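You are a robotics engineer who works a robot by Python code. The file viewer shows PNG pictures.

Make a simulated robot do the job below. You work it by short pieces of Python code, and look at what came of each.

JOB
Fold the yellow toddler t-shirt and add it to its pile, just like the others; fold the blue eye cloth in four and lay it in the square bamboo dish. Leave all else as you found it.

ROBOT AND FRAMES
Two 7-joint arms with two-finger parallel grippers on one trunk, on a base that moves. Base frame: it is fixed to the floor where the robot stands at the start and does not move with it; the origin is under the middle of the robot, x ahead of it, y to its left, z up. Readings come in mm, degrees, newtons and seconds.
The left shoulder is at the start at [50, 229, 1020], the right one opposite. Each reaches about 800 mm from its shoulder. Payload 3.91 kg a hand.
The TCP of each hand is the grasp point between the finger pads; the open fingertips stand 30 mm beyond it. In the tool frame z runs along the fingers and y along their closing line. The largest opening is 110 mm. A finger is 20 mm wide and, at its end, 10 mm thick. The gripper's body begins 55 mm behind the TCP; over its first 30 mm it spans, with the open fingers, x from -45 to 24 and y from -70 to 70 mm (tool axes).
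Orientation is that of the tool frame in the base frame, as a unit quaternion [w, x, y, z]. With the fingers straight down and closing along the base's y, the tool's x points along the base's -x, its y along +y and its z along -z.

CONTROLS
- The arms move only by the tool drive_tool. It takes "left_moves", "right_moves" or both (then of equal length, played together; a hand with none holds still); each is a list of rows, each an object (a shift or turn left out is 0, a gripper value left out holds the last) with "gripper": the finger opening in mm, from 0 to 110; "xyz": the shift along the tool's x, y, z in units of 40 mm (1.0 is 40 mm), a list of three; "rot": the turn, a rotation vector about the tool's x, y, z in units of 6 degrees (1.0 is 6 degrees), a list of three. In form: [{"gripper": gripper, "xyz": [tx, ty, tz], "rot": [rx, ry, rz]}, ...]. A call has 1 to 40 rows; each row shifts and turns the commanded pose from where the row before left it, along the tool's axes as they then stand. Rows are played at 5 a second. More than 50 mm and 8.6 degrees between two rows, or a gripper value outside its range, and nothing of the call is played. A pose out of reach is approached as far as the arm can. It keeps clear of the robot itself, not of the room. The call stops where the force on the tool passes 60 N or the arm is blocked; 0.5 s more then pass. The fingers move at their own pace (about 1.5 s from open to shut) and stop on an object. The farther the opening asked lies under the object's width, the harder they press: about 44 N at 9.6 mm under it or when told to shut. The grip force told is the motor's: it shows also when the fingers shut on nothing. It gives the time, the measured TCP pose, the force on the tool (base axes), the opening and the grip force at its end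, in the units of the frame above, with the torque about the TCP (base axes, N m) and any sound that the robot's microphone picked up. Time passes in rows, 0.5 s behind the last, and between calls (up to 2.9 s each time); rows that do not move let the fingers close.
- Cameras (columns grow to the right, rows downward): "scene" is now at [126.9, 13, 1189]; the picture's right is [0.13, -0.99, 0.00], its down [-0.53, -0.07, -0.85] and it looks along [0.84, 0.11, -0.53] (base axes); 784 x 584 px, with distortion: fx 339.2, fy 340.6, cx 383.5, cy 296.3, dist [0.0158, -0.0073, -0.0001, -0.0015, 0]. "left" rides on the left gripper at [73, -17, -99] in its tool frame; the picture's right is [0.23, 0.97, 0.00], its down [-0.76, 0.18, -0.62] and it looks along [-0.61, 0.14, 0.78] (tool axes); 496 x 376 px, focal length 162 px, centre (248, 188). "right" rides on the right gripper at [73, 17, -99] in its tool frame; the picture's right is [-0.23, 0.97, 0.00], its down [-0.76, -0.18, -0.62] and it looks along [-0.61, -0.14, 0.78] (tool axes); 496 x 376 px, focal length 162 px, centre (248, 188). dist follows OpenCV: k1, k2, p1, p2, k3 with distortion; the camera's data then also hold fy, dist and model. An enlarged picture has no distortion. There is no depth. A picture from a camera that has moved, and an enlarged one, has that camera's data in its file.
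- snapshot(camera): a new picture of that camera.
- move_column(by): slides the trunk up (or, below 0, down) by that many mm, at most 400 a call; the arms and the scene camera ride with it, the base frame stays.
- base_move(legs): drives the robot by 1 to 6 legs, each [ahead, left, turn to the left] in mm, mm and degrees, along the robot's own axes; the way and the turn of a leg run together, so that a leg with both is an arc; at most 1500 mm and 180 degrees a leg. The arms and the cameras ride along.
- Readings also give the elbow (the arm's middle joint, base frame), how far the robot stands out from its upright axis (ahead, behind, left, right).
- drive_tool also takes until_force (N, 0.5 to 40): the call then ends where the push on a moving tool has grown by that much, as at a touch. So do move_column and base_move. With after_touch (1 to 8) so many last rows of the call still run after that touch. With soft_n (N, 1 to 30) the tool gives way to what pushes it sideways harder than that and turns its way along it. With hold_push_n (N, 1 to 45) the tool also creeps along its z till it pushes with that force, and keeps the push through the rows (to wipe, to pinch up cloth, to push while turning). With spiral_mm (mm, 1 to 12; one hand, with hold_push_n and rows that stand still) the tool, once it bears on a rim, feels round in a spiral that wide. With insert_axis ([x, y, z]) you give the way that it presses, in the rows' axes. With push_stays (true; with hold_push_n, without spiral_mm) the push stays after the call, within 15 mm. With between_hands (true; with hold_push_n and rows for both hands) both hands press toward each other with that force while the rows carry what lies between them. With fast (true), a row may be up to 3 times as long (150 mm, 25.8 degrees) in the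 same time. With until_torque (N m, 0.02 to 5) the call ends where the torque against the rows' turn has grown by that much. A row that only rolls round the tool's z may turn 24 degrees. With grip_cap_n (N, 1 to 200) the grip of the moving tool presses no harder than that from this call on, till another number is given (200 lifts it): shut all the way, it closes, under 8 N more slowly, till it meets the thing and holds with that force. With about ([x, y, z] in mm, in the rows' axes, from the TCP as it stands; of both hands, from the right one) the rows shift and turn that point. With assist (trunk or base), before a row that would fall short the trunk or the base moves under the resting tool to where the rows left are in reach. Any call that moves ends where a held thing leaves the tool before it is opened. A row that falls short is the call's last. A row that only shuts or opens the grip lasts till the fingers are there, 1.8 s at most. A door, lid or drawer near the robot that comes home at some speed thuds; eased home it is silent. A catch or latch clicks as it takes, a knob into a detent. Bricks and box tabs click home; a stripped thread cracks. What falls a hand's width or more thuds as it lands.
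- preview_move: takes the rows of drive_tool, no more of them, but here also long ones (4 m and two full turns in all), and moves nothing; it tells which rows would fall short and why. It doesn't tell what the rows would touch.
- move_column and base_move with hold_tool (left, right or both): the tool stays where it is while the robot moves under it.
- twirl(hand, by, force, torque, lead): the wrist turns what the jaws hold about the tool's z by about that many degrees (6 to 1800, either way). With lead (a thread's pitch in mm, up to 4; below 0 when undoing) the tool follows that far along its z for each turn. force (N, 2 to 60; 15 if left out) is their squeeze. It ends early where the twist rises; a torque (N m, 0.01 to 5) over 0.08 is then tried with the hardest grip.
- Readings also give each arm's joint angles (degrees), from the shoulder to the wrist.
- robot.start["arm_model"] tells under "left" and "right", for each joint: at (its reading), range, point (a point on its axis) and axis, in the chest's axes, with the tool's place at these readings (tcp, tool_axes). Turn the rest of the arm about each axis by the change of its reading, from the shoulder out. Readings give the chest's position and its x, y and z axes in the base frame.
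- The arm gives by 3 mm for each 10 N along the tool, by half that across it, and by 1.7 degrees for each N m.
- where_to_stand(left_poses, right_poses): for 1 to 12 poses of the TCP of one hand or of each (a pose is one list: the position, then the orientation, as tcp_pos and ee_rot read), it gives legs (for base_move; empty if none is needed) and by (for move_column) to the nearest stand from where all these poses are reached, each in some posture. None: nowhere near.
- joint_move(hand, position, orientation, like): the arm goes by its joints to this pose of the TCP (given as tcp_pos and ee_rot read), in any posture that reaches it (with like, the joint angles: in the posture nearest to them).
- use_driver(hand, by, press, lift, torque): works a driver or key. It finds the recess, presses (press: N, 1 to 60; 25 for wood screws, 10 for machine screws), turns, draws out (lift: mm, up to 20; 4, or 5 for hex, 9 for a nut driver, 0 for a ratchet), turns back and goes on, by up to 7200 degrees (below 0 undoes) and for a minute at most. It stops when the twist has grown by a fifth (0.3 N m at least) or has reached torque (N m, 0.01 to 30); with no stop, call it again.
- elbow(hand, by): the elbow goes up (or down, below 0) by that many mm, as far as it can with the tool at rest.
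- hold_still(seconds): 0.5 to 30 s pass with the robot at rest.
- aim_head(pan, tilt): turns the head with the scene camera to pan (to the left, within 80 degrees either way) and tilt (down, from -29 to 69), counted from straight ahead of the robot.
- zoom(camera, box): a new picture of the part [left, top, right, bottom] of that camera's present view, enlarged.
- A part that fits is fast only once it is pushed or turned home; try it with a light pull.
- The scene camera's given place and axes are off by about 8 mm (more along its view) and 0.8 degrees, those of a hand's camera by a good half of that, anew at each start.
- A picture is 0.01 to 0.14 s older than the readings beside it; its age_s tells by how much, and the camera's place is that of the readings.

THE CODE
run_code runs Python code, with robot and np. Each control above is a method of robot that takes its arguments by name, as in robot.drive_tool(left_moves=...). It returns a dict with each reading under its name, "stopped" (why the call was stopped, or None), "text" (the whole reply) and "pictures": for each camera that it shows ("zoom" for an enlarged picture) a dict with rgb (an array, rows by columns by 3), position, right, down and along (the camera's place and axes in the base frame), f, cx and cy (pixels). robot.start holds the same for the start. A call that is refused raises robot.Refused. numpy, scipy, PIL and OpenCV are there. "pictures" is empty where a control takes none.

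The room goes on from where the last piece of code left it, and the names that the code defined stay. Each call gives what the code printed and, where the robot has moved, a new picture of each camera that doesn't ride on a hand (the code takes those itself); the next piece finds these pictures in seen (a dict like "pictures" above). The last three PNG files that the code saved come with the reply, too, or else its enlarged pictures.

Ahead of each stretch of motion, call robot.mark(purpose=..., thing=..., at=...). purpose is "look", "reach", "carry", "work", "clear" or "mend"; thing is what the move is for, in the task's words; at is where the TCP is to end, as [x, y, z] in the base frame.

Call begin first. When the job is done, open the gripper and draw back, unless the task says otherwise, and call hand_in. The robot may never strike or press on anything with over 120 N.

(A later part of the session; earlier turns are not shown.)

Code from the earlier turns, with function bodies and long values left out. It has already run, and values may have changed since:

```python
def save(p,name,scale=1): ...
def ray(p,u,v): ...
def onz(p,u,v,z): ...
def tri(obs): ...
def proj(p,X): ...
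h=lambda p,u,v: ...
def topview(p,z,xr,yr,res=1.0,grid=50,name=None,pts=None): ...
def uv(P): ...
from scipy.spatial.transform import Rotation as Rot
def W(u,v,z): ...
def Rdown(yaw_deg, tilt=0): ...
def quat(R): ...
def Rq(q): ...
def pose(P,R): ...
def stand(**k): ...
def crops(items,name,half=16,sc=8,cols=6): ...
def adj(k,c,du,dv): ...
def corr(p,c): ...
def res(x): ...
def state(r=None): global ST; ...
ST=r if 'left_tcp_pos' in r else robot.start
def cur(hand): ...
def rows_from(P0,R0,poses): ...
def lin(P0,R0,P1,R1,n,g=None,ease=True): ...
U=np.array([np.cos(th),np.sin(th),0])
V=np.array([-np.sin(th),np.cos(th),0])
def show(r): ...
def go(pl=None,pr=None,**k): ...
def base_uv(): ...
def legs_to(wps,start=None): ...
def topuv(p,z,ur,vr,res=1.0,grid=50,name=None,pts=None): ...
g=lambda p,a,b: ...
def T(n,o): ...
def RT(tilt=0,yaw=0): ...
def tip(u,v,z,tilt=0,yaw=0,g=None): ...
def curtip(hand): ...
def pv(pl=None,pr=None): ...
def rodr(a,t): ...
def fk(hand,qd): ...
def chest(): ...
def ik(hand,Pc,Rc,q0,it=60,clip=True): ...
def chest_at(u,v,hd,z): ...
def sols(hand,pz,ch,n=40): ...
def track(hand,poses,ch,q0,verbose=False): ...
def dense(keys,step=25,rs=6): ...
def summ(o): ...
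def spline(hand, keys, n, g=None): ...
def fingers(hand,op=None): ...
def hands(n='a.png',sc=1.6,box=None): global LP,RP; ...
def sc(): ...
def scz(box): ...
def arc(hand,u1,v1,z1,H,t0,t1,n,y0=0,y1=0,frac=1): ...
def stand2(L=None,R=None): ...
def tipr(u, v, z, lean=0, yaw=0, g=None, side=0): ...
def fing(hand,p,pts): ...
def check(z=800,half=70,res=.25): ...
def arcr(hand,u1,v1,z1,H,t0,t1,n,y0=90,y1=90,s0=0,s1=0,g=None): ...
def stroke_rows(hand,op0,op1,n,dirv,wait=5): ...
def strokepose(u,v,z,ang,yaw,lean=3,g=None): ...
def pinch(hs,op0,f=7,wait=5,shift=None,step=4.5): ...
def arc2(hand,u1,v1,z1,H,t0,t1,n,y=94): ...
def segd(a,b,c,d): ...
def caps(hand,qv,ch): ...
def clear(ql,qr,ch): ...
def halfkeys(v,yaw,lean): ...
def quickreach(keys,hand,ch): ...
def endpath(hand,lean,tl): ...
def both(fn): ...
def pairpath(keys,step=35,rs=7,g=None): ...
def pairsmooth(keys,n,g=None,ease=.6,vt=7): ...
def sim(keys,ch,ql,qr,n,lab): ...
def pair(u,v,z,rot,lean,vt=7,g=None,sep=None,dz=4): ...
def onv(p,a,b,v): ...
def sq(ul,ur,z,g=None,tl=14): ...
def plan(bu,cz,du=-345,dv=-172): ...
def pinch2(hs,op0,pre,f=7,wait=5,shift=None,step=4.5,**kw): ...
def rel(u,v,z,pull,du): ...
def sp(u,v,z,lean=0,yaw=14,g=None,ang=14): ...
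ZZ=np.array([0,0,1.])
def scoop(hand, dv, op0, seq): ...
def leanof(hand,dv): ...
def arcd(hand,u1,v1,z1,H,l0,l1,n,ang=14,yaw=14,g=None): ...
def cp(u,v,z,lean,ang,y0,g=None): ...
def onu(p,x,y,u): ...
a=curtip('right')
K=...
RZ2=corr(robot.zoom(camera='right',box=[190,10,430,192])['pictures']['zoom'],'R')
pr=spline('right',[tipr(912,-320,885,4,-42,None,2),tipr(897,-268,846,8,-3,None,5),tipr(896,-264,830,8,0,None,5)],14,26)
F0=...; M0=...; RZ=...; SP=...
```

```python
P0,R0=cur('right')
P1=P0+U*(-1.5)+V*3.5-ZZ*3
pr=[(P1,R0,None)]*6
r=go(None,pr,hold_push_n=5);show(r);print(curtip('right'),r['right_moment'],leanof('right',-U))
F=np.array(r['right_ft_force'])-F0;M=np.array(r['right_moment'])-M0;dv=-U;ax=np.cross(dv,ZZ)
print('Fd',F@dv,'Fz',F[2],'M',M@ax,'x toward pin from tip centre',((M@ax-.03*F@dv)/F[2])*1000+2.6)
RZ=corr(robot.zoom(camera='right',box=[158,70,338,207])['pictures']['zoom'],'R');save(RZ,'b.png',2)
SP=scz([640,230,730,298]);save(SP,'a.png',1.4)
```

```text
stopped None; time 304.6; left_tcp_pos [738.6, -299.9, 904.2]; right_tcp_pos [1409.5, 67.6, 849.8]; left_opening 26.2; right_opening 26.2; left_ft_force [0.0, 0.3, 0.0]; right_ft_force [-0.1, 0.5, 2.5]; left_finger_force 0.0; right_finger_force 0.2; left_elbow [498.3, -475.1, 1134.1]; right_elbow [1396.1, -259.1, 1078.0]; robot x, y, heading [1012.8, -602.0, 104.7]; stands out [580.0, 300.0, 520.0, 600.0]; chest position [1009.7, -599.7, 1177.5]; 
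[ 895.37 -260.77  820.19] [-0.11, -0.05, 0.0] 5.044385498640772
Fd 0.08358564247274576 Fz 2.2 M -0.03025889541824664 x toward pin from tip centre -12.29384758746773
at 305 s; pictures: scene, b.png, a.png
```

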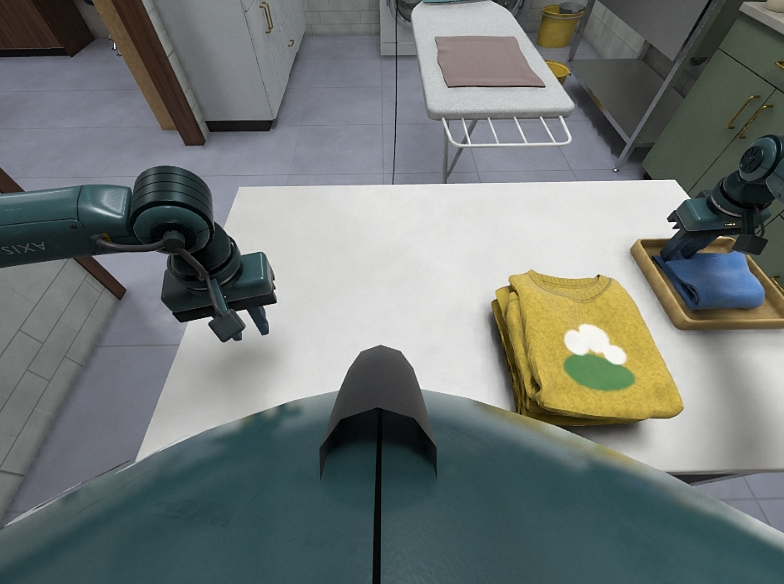

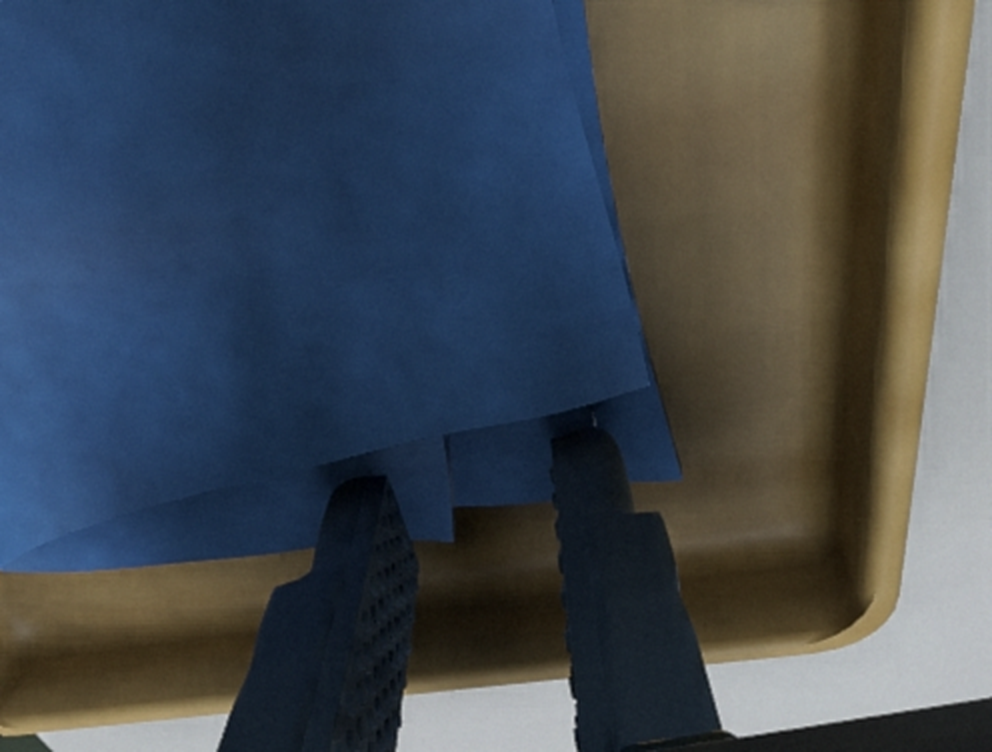

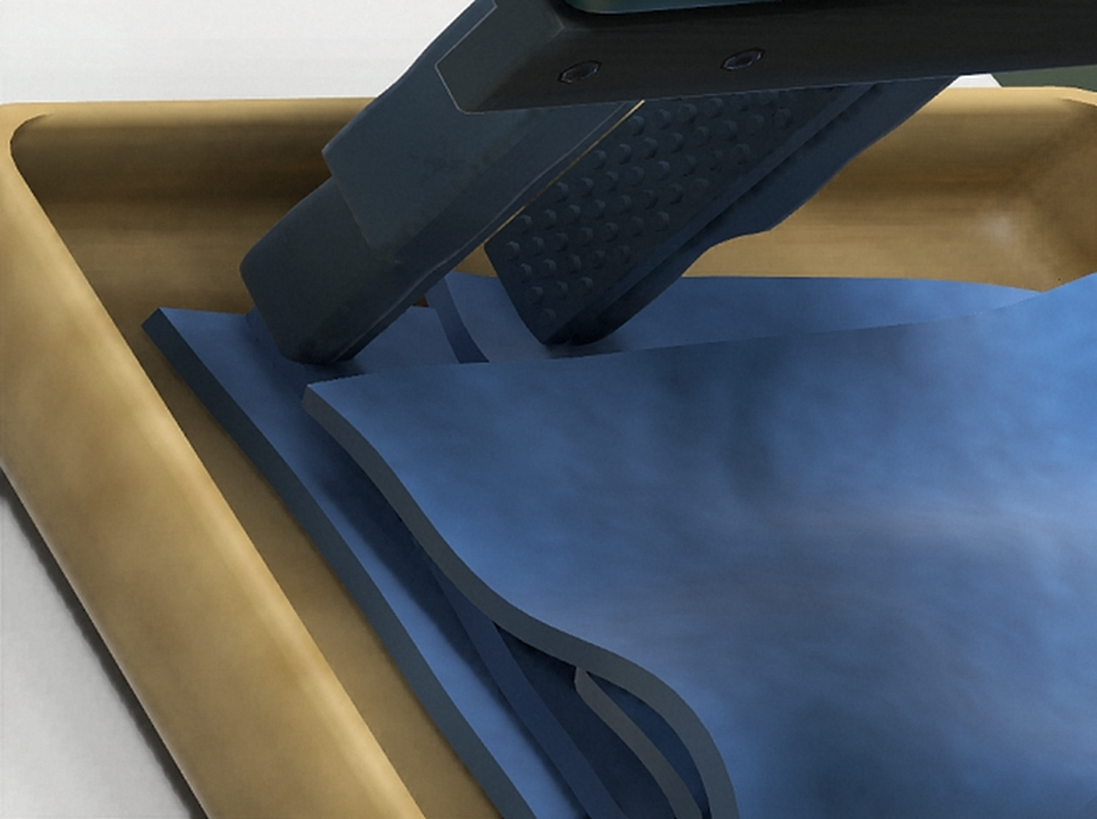

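```python
def draw(hand,dv,op0,seq):
    # the finger on the +dv side stays; seq: (extra lean, opening, gripper)
    P0,R0=cur(hand);yo=R0[:,1]*np.sign(R0[:,1]@dv);Pp=P0+30*R0[:,2]+yo*(op0/2+4);o=[]
    ax=np.cross(ZZ,dv)
    for th,op,g in seq:
        Q=Rot.from_rotvec(ax*np.radians(th)).as_matrix();R=Q@R0
        o.append((Pp-Q@yo*(op/2+4)-30*R[:,2],R,g))
    return o
ops=[26,26,26,23,20,16.5,13,10,8,8,8];gs=[None,None,None,None,23,19.5,16,12,8,8,8]
seq=[(min(12,np.degrees(np.arcsin(3.3/(o+6.5))))-5.04,o,g) for o,g in zip(ops,gs)]
pr=draw('right',-U,26,seq)
robot.mark(purpose='mend',thing='blue eye cloth',at=[float(x) for x in pr[-1][0]])
r=go(None,pr,hold_push_n=6);show(r);print(curtip('right'),r['right_moment'],leanof('right',-U))
RZ=corr(robot.zoom(camera='right',box=[128,50,368,232])['pictures']['zoom'],'R');save(RZ,'b.png',2)
SP=scz([620,200,784,335]);save(SP,'a.png',1.4)
topuv(RZ,819,(840,1030),(-380,-225),.2,10,'top.png',pts=[uv(f) for f in fingers('right')])
```

```text
stopped stopped in row 11 (right hand): the held thing left the tool; the commanded pose is now the measured one; time 307.2; left_tcp_pos [738.6, -300.0, 904.2]; right_tcp_pos [1397.4, 65.7, 848.4]; left_opening 26.2; right_opening 7.8; left_ft_force [0.1, 0.2, -0.1]; right_ft_force [-0.3, 1.0, 2.9]; left_finger_force 0.1; right_finger_force 0.4; left_elbow [498.3, -475.1, 1134.1]; right_elbow [1401.0, -263.9, 1073.9]; robot x, y, heading [1012.8, -601.9, 104.7]; stands out [580.0, 300.0, 520.0, 580.0]; chest position [1009.7, -599.7, 1177.4]; 
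[ 886.8  -259.46  819.34] [-0.18, -0.07, -0.02] 12.134257572032954
at 307 s; pictures: scene, b.png, a.png, top.png
```

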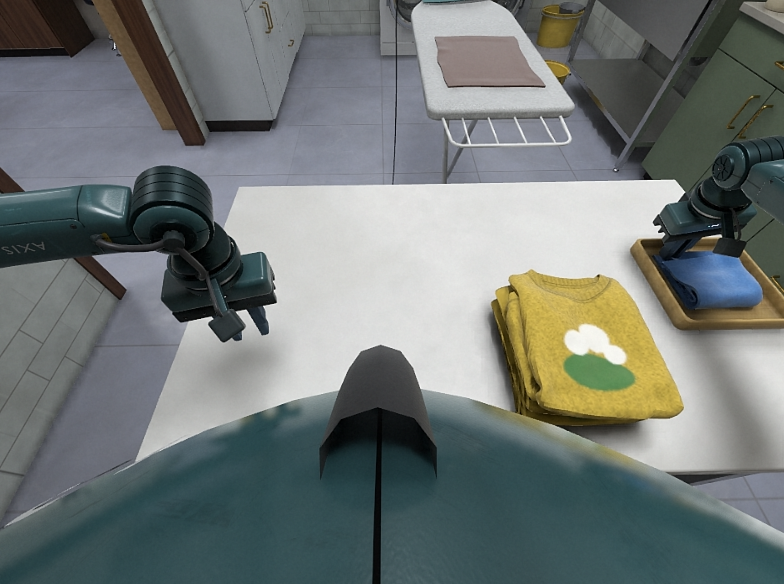

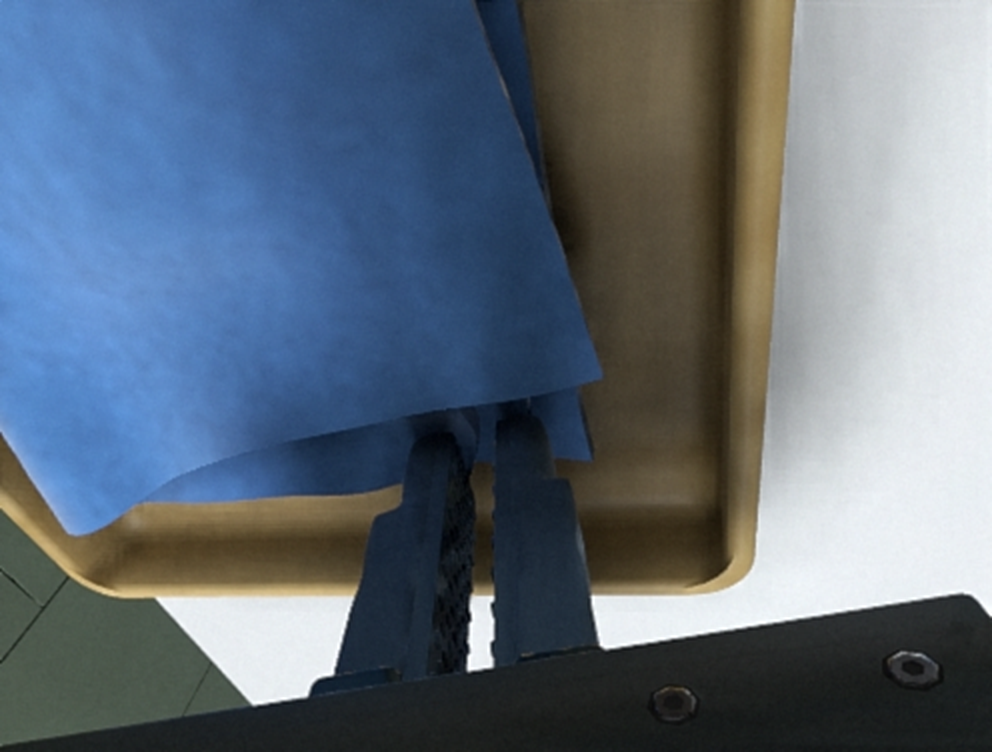

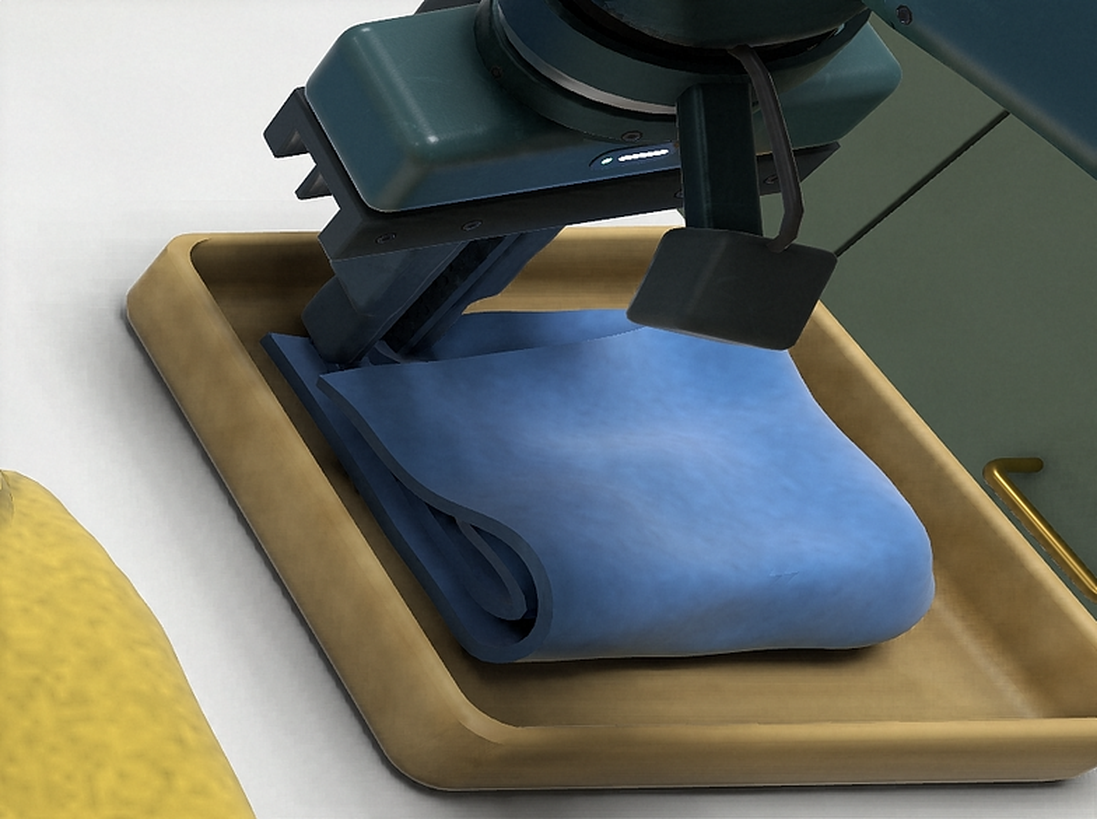

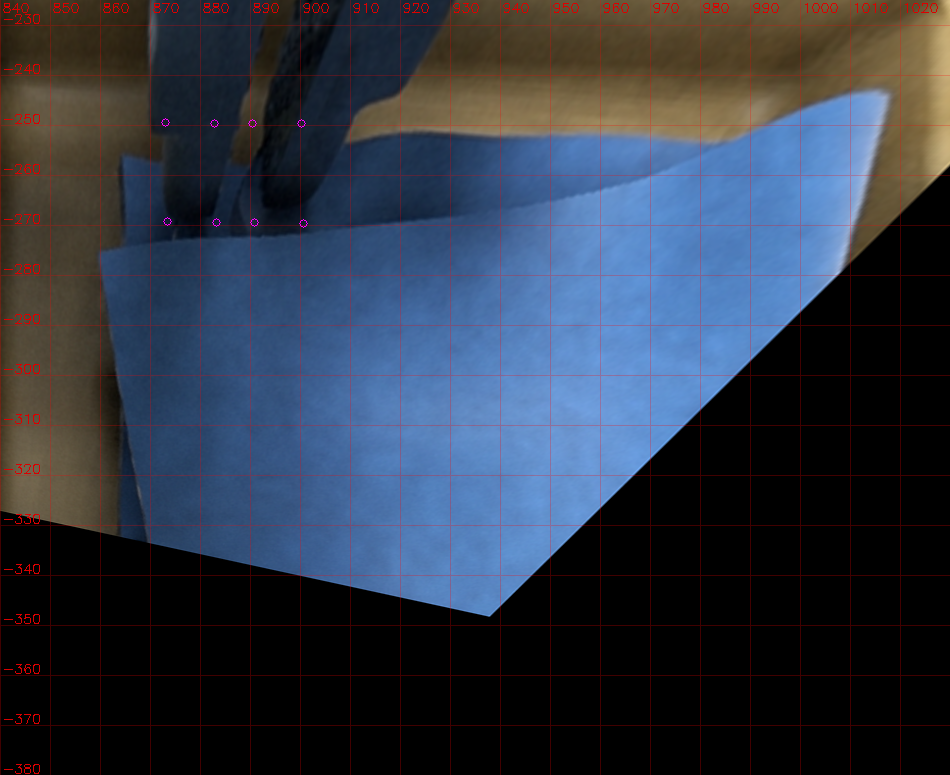

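```python
a=curtip('right')
pr=[tipr(a[0],a[1],a[2]+4,8,0,None,12),tipr(a[0],a[1]-1,a[2]+12,8,0,None,11),tipr(a[0],a[1]-6,a[2]+28,8,0,14,9),tipr(a[0],a[1]-16,a[2]+48,7,0,20,6),tipr(a[0],a[1]-26,a[2]+64,6,0,24,3),tipr(a[0],a[1]-30,a[2]+70,6,0,26,2)]
robot.mark(purpose='clear',thing='blue eye cloth',at=[float(x) for x in pr[-1][0]])
if 'every row' in pv(None,pr):
    r=go(None,pr);show(r);print(curtip('right'))
    RZ=corr(robot.zoom(camera='right',box=[108,10,348,192])['pictures']['zoom'],'R');save(RZ,'b.png',2)
    SP=scz([620,200,784,335]);save(SP,'a.png',1.4)
    topuv(RZ,819,(830,1030),(-410,-225),.2,10,'top.png')
```

```text
every row is in reach
stopped None; time 309.1; left_tcp_pos [738.6, -299.8, 904.2]; right_tcp_pos [1410.4, 39.1, 917.4]; left_opening 26.2; right_opening 26.9; left_ft_force [0.0, 0.2, 0.0]; right_ft_force [-0.4, 0.7, 0.5]; left_finger_force 0.0; right_finger_force 0.1; left_elbow [498.3, -475.1, 1134.1]; right_elbow [1432.0, -281.1, 1100.1]; robot x, y, heading [1012.8, -602.0, 104.7]; stands out [560.0, 300.0, 520.0, 600.0]; chest position [1009.8, -599.5, 1177.5]; 
[ 887.11 -289.45  887.57]
at 309 s; pictures: scene, b.png, a.png, top.png
```

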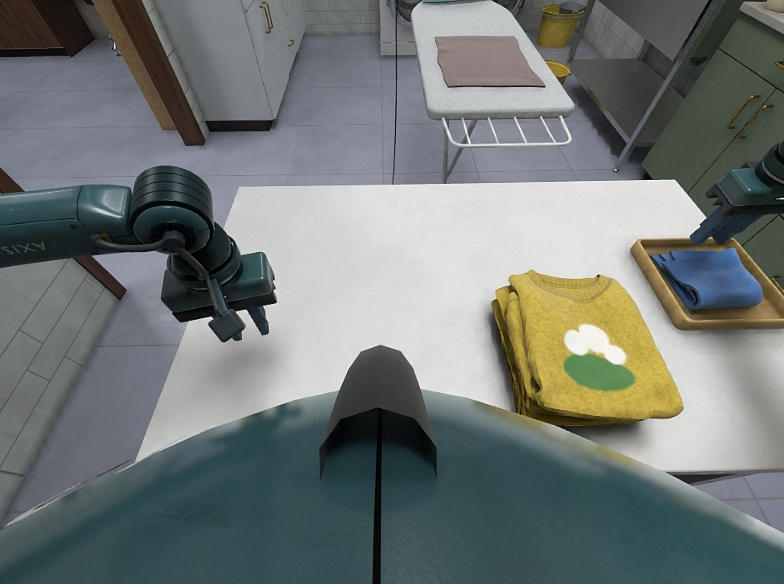

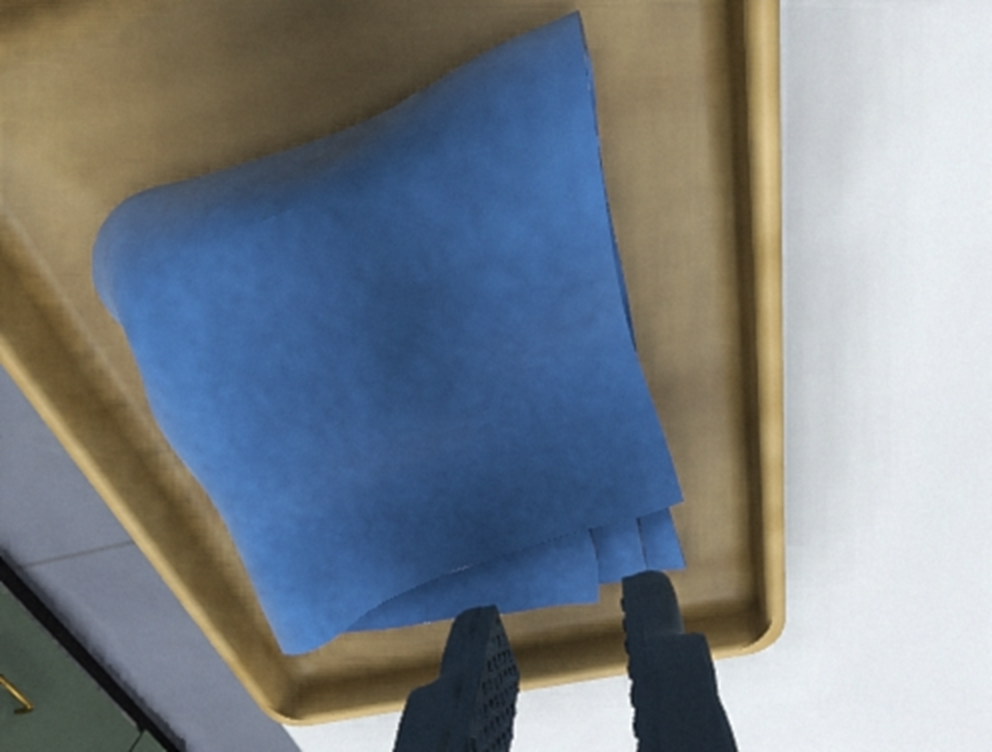

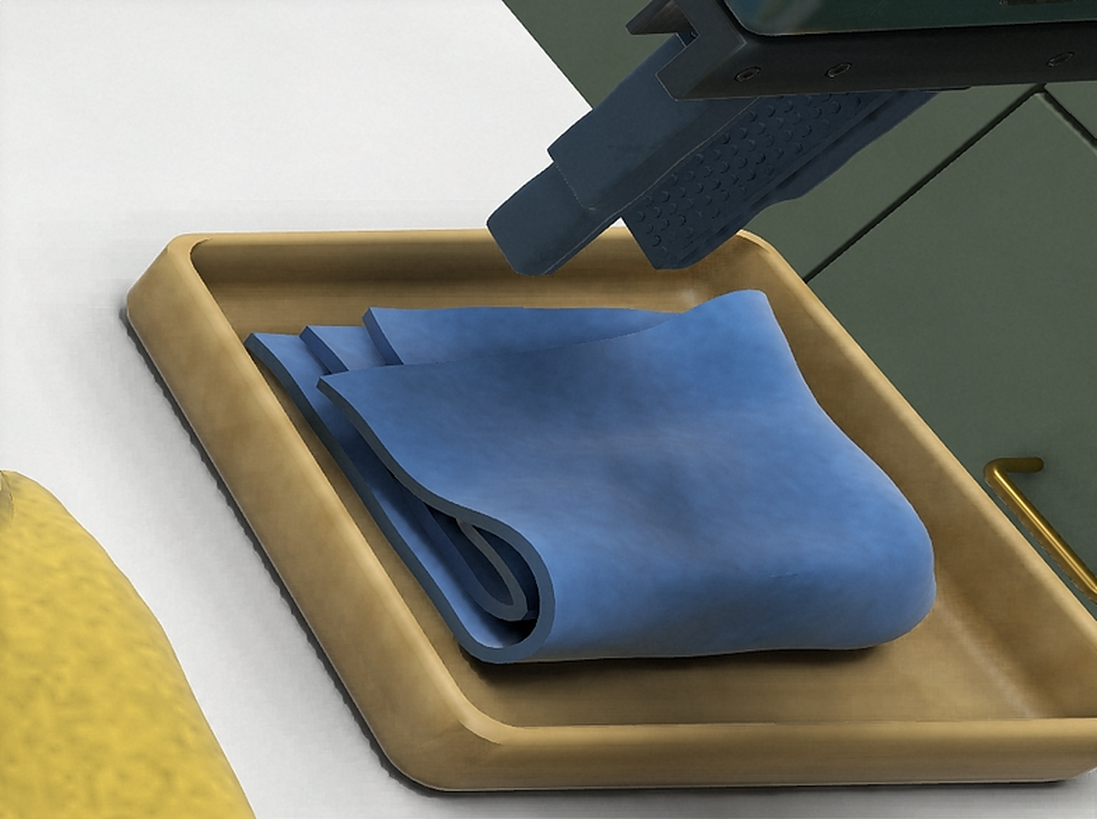

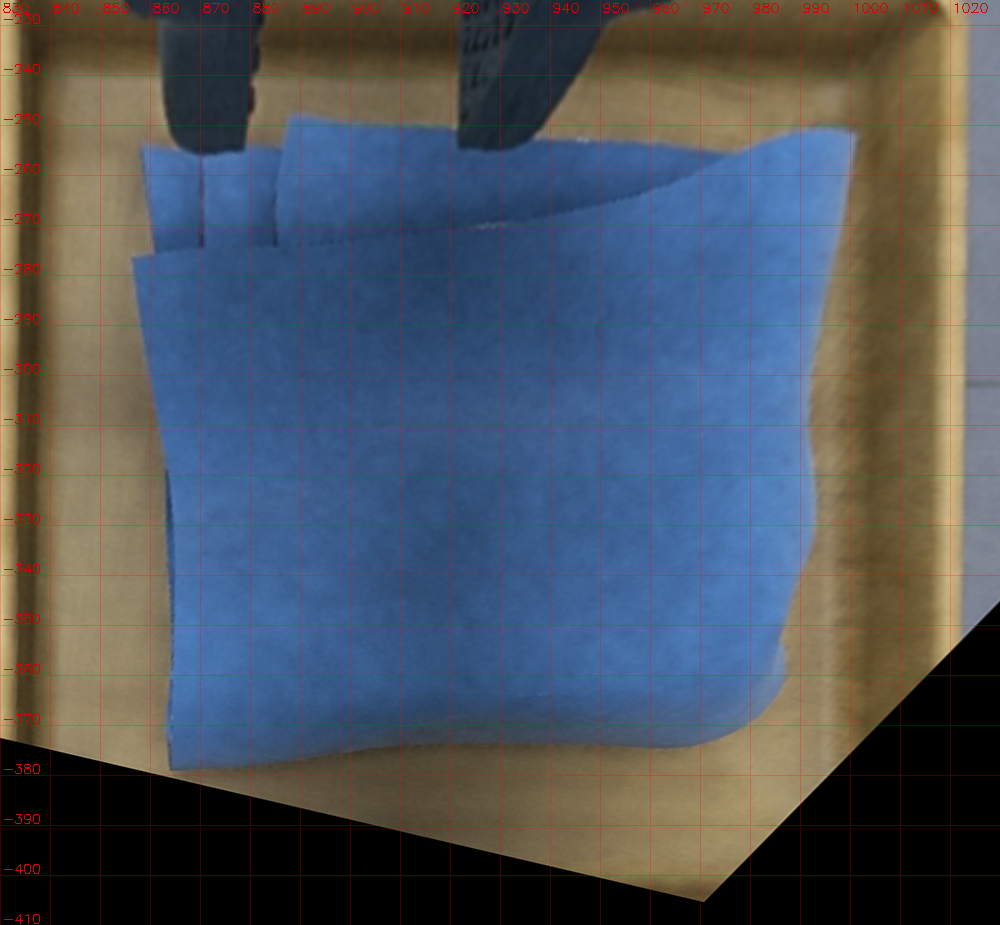

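```python
ch=(np.array(ST['chest position']),np.array(ST['chest axes']).T);qR=np.array(ST['right_joint angles'])
for yw in (-90,90):
    pr=spline('right',[tipr(884,-280,862,0,yw*.62,None,10),tipr(883,-274,832,-4.5,yw,None,15)],14,28)
    o=track('right',pr+[tipr(883,-274,820,-5,yw,None,15),tipr(883,-266,820,-10,yw,None,15)],ch,qR);print(yw,summ(o),o[-1][3].round())
    pv(None,pr+[tipr(883,-274,820,-5,yw,None,15),tipr(883,-266,820,-10,yw,None,15)])
```

```text
-90 err 0.001 margin 17 j4 at 15/16 elbowz>=1092 [ 71.  34. -73.  19.  62. -83.  75.]
every row is in reach
90 err 0.001 margin 16 j4 at 15/16 elbowz>=1102 [  73.   34.  -83.   18.   70.  -82. -105.]
every row is in reach
at 309 s; pictures: scene
```

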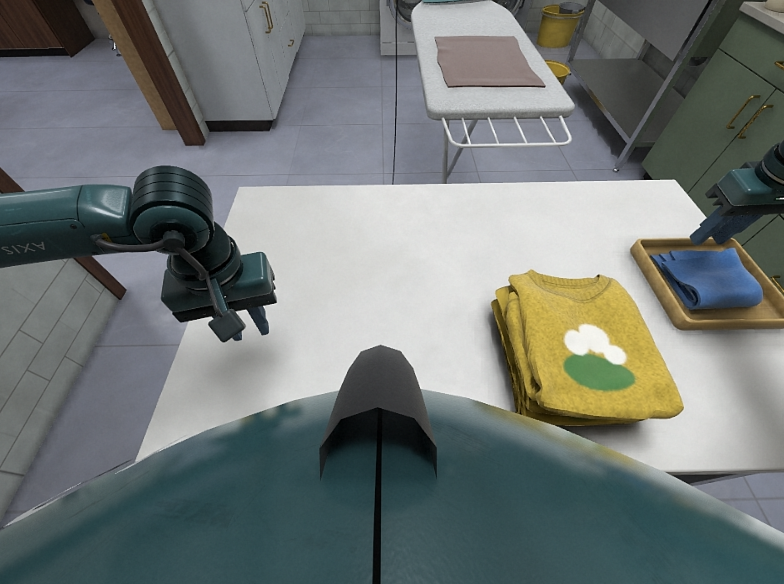

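```python
yw=-90
pr=spline('right',[tipr(884,-282,862,0,yw*.62,None,10),tipr(883,-277,833,-4.5,yw,None,15)],14,28)
robot.mark(purpose='mend',thing='blue eye cloth',at=[float(x) for x in pr[-1][0]])
r=go(None,pr);show(r);print(curtip('right'),r['right_moment'],leanof('right',V))
F0=np.array(r['right_ft_force']);M0=np.array(r['right_moment'])
RZ=corr(robot.zoom(camera='right',box=[158,70,338,207])['pictures']['zoom'],'R');save(RZ,'b.png',2)
SP=scz([630,225,750,316]);save(SP,'a.png',1.4)
topuv(RZ,817,(840,930),(-320,-230),.11,10,'top.png',pts=[uv(f) for f in fingers('right')])
print(uv(RZ['position']),[uv(f).round(1) for f in fingers('right')])
```

```text
stopped None; time 312.3; left_tcp_pos [738.7, -299.7, 904.2]; right_tcp_pos [1394.8, 53.3, 861.6]; left_opening 26.2; right_opening 26.9; left_ft_force [-0.1, 0.4, 0.0]; right_ft_force [-0.2, 1.1, 0.7]; left_finger_force 0.1; right_finger_force 0.1; left_elbow [498.3, -475.1, 1134.1]; right_elbow [1371.0, -243.9, 1070.9]; robot x, y, heading [1012.8, -602.0, 104.7]; stands out [600.0, 300.0, 520.0, 560.0]; chest position [1009.8, -599.4, 1177.5]; 
[ 882.74 -276.99  832.75] [-0.17, 0.02, -0.02] 4.3583983101455805
[ 782.09 -250.78  936.7 ] [array([ 892.4, -290.2,  836.4]), array([ 873.1, -290.6,  831.1]), array([ 873.1, -300.6,  831.9]), array([ 892.4, -300.2,  837.2]), array([ 892.4, -263.4,  834.4]), array([ 873.1, -263.8,  829.1]), array([ 873.1, -253.8,  828.3]), array([ 892.4, -253.4,  833.6])]
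at 312 s; pictures: scene, b.png, a.png, top.png
```

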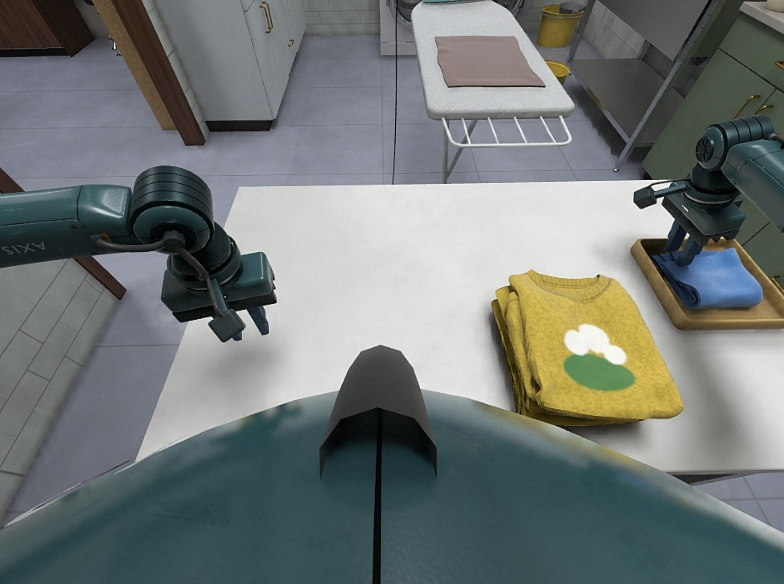

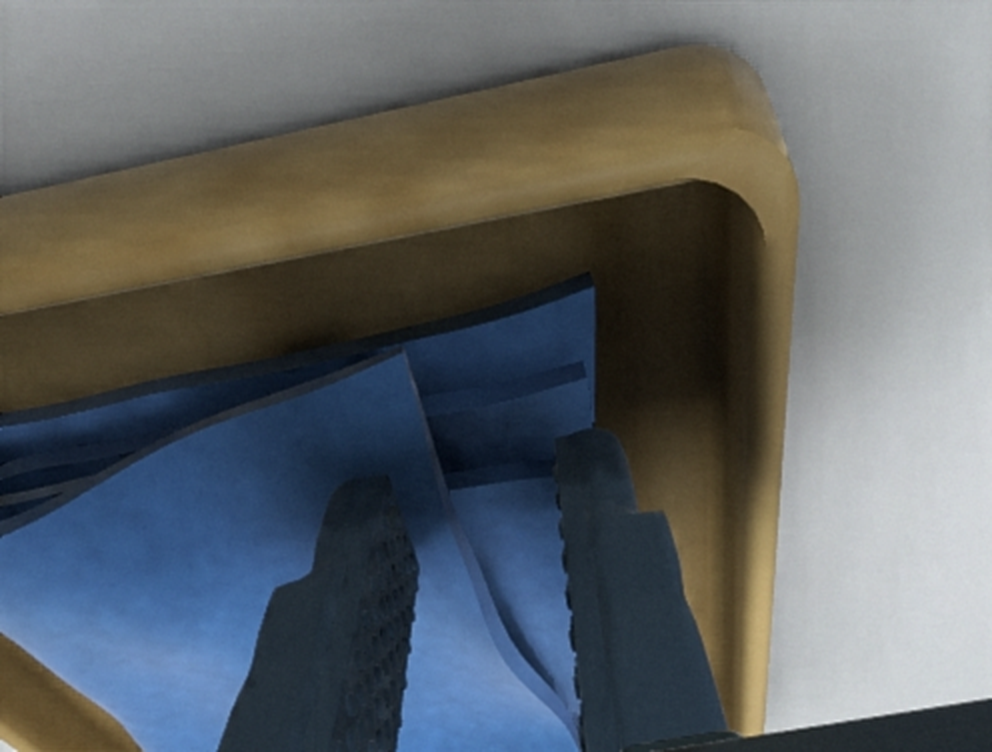

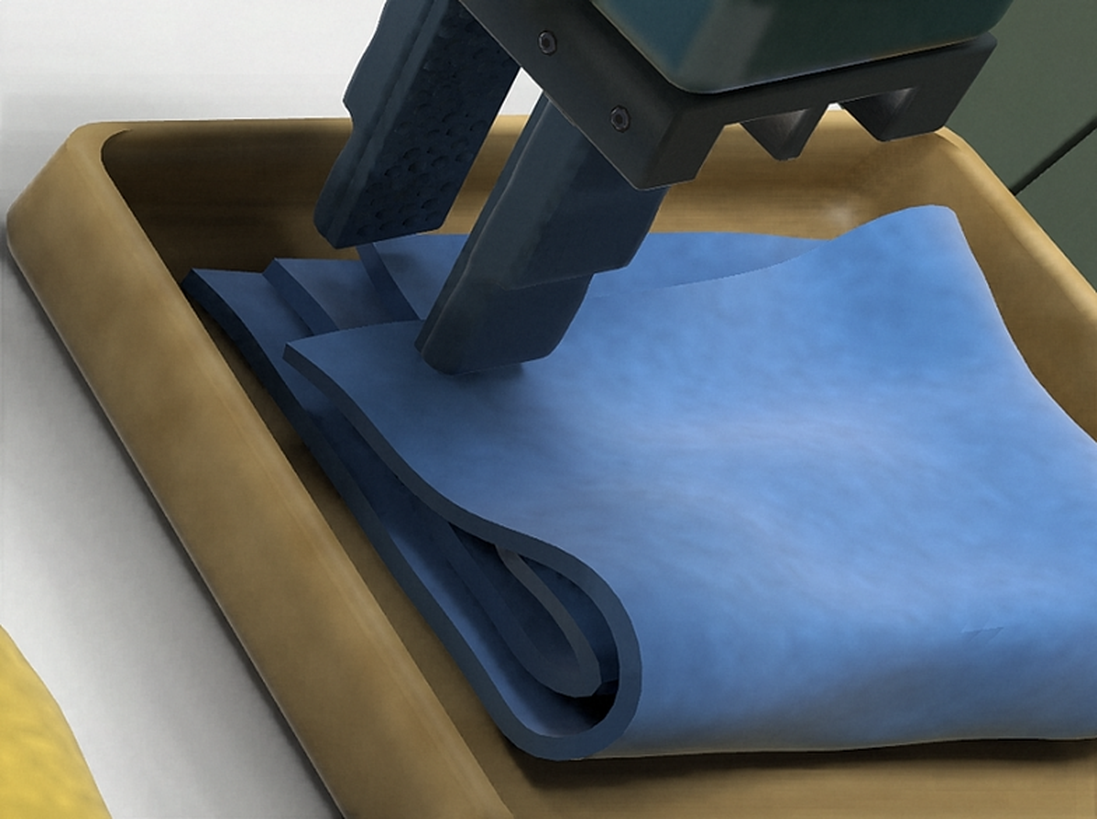

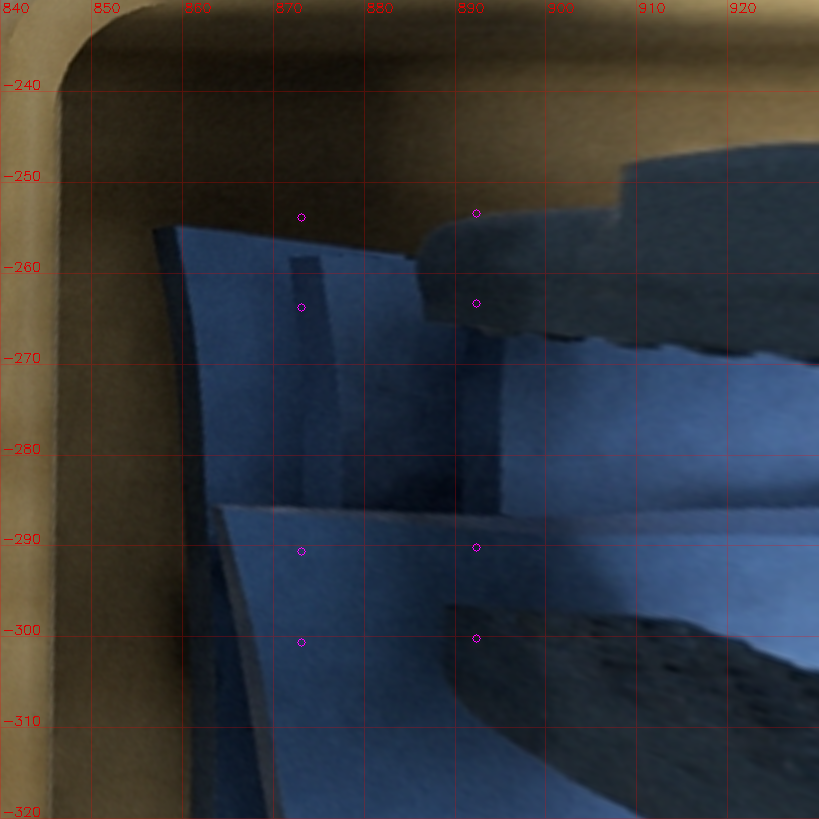

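```python
P0,R0=cur('right')
pr=[(P0+U*1.5+V*.3-ZZ*4,R0,None)]+[(P0+U*1.5+V*.3-ZZ*6,R0,None)]*5
r=go(None,pr,hold_push_n=6);show(r);print(curtip('right'),r['right_moment'],leanof('right',V))
F=np.array(r['right_ft_force'])-F0;M=np.array(r['right_moment'])-M0;dv=V;ax=np.cross(dv,ZZ)
print('Fd',F@dv,'Fz',F[2],'M',M@ax,'x toward pin from tip centre',((M@ax-.03*F@dv)/F[2])*1000+2.3)
RZ=corr(robot.zoom(camera='right',box=[158,70,338,207])['pictures']['zoom'],'R');save(RZ,'b.png',2)
SP=scz([630,225,750,316]);save(SP,'a.png',1.4)
```

```text
stopped None; time 313.9; left_tcp_pos [738.4, -300.0, 904.2]; right_tcp_pos [1398.8, 54.4, 850.0]; left_opening 26.2; right_opening 26.9; left_ft_force [-0.2, 0.4, -0.1]; right_ft_force [-1.6, 0.4, 3.4]; left_finger_force 0.0; right_finger_force 0.1; left_elbow [497.9, -476.0, 1133.9]; right_elbow [1366.0, -243.1, 1068.0]; robot x, y, heading [1012.8, -602.0, 104.7]; stands out [600.0, 300.0, 520.0, 560.0]; chest position [1009.6, -599.7, 1177.6]; 
[ 886.95 -276.96  821.17] [-0.15, -0.03, -0.01] 4.37260076427185
Fd -0.3159745615529412 Fz 2.7 M 0.006453347304763589 x toward pin from tip centre 8.200957093093269
at 314 s; pictures: scene, b.png, a.png
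```

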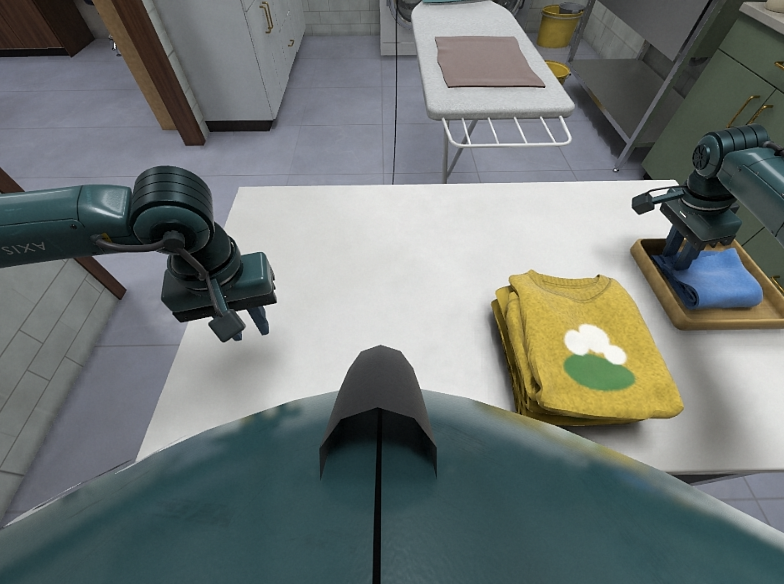

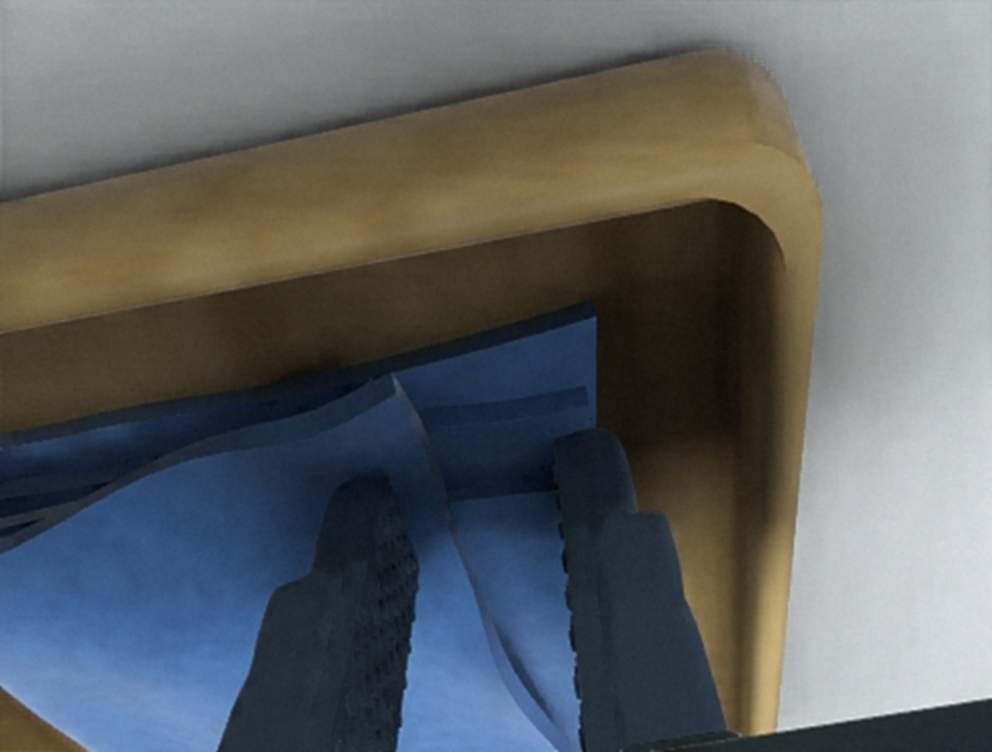

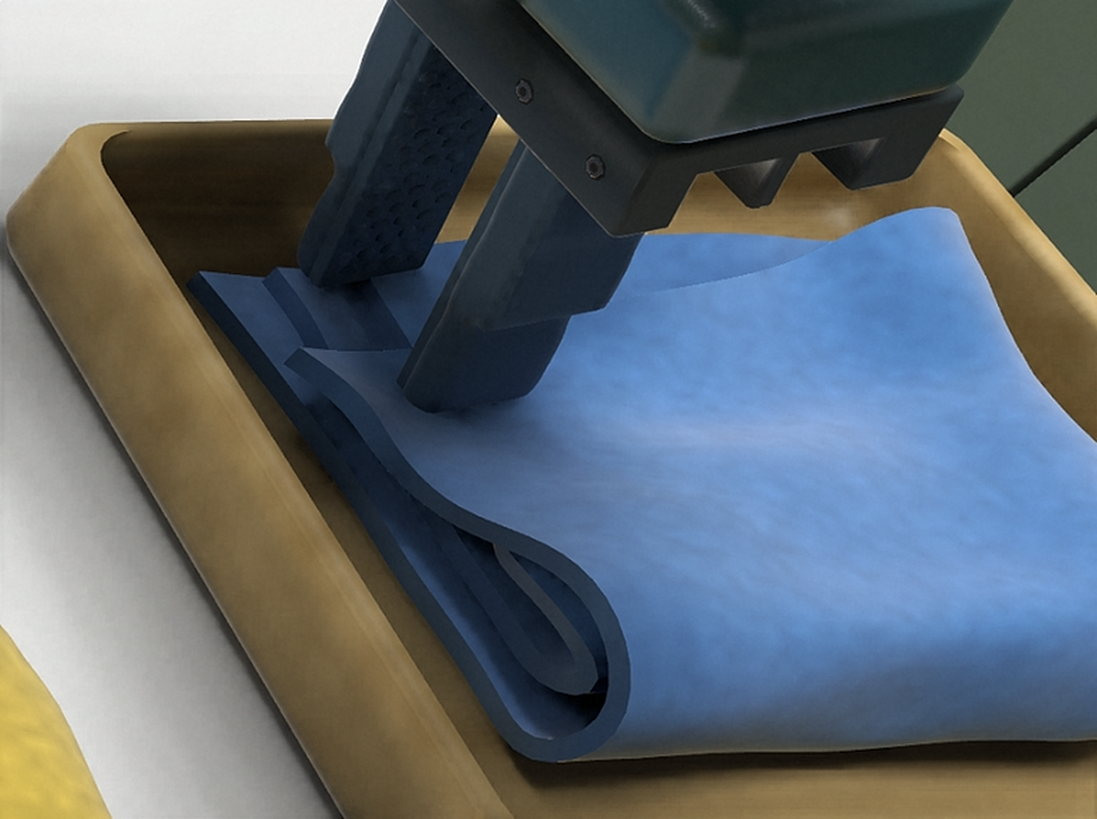

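```python
ops=[27,24,21,18,15,12,9,9,9];gs=[None,None,23,20,16.5,13,9,9,9]
seq=[(min(10,np.degrees(np.arcsin(2.6/(o+6))))-4.37,o,g) for o,g in zip(ops,gs)]
pr=draw('right',V,27,seq)
robot.mark(purpose='mend',thing='blue eye cloth',at=[float(x) for x in pr[-1][0]])
r=go(None,pr,hold_push_n=4);show(r);print(curtip('right'),r['right_moment'],leanof('right',V))
RZ=corr(robot.zoom(camera='right',box=[128,50,368,232])['pictures']['zoom'],'R');save(RZ,'b.png',2)
SP=scz([630,225,750,316]);save(SP,'a.png',1.4)
```

```text
stopped None; time 315.9; left_tcp_pos [738.6, -300.2, 904.4]; right_tcp_pos [1396.5, 65.3, 848.4]; left_opening 26.2; right_opening 8.8; left_ft_force [-0.2, 0.5, 0.1]; right_ft_force [-0.2, -0.6, 4.0]; left_finger_force 0.1; right_finger_force 1.7; left_elbow [498.0, -474.9, 1134.0]; right_elbow [1299.1, -206.0, 1092.0]; robot x, y, heading [1012.9, -602.0, 104.7]; stands out [630.0, 300.0, 520.0, 560.0]; chest position [1009.5, -600.0, 1177.6]; 
[ 887.39 -268.82  819.91] [-0.17, -0.01, -0.02] 10.249652180636595
at 316 s; pictures: scene, b.png, a.png
```

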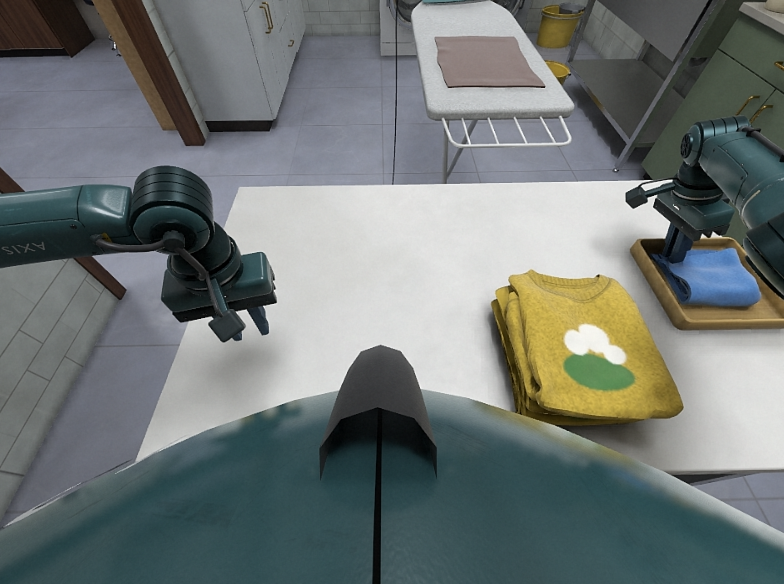

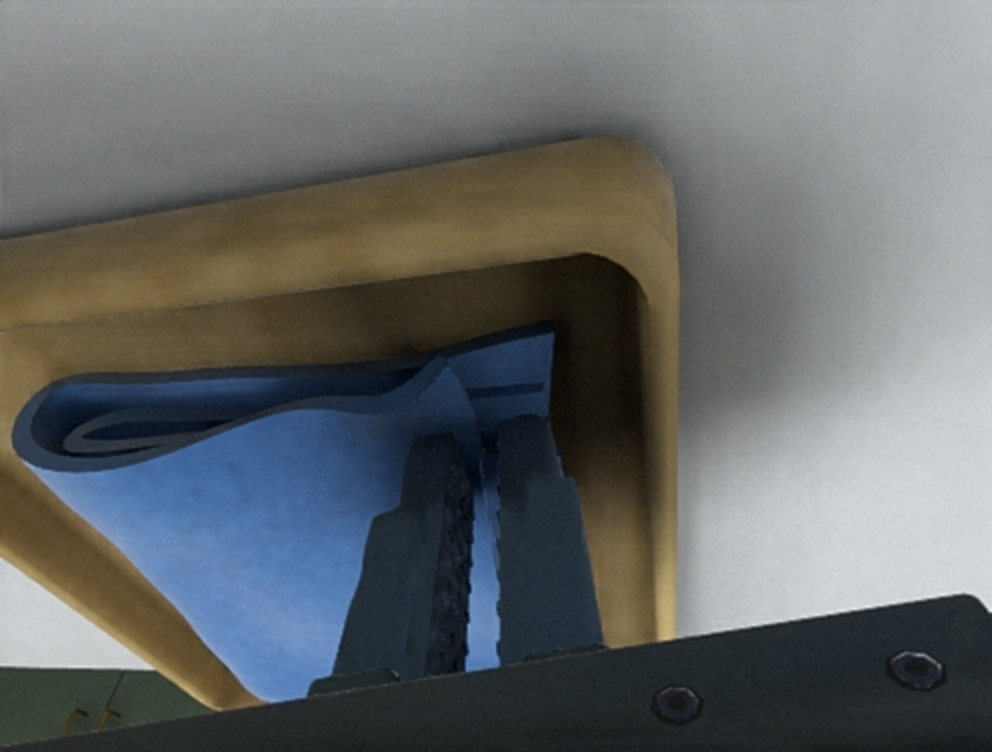

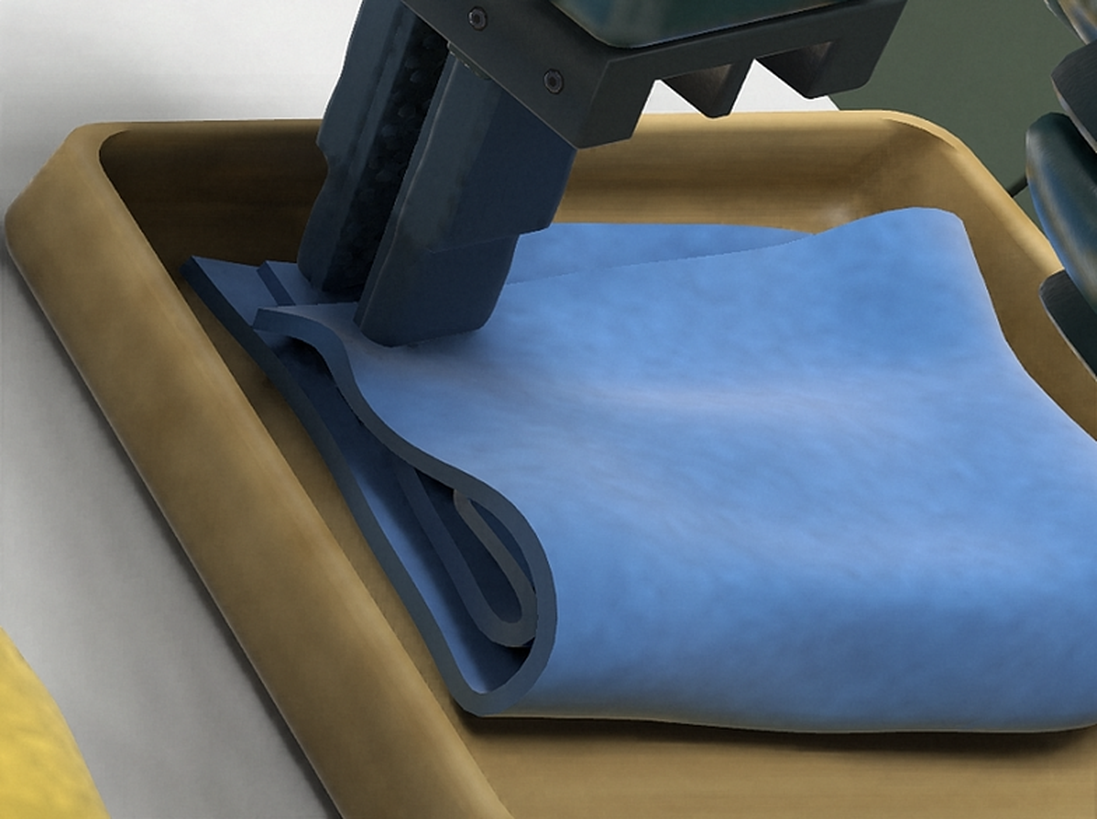

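```python
a=curtip('right')
pr=[tipr(a[0],a[1],a[2]+4,-10,-90,None,15),tipr(a[0],a[1],a[2]+13,-9,-90,None,14),tipr(a[0],a[1]-3,a[2]+30,-7,-90,20,12),tipr(a[0]-1,a[1]-11,a[2]+54,-4,-90,40,9),tipr(a[0]-3,a[1]-24,a[2]+82,-1,-90,60,6),tipr(a[0]-6,a[1]-40,a[2]+110,1,-90,70,3),tipr(a[0]-9,a[1]-56,a[2]+134,3,-90,70,1),tipr(a[0]-11,a[1]-68,a[2]+152,4,-90,70,0),tipr(a[0]-12,a[1]-73,a[2]+160,4,-90,70,0)]
robot.mark(purpose='clear',thing='blue eye cloth',at=[float(x) for x in pr[-1][0]])
if 'every row' in pv(None,pr):
    r=go(None,pr);show(r);print(curtip('right'))
    RZ=corr(robot.zoom(camera='right',box=[170,80,400,255])['pictures']['zoom'],'R');save(RZ,'b.png',2)
    SP=scz([620,200,784,335]);save(SP,'a.png',1.4)
    topuv(RZ,819,(820,1030),(-420,-215),.22,10,'top.png')
```

```text
every row is in reach
stopped None; time 318.2; left_tcp_pos [738.6, -299.7, 904.1]; right_tcp_pos [1413.3, -13.3, 1008.7]; left_opening 26.2; right_opening 69.7; left_ft_force [-0.1, 0.3, 0.0]; right_ft_force [0.0, 0.8, 0.5]; left_finger_force 0.0; right_finger_force 0.1; left_elbow [498.0, -474.9, 1134.0]; right_elbow [1462.0, -310.8, 1114.8]; robot x, y, heading [1012.8, -602.0, 104.7]; stands out [520.0, 300.0, 520.0, 580.0]; chest position [1009.8, -599.7, 1177.6]; 
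[ 875.63 -341.87  978.77]
at 318 s; pictures: scene, b.png, a.png, top.png
```

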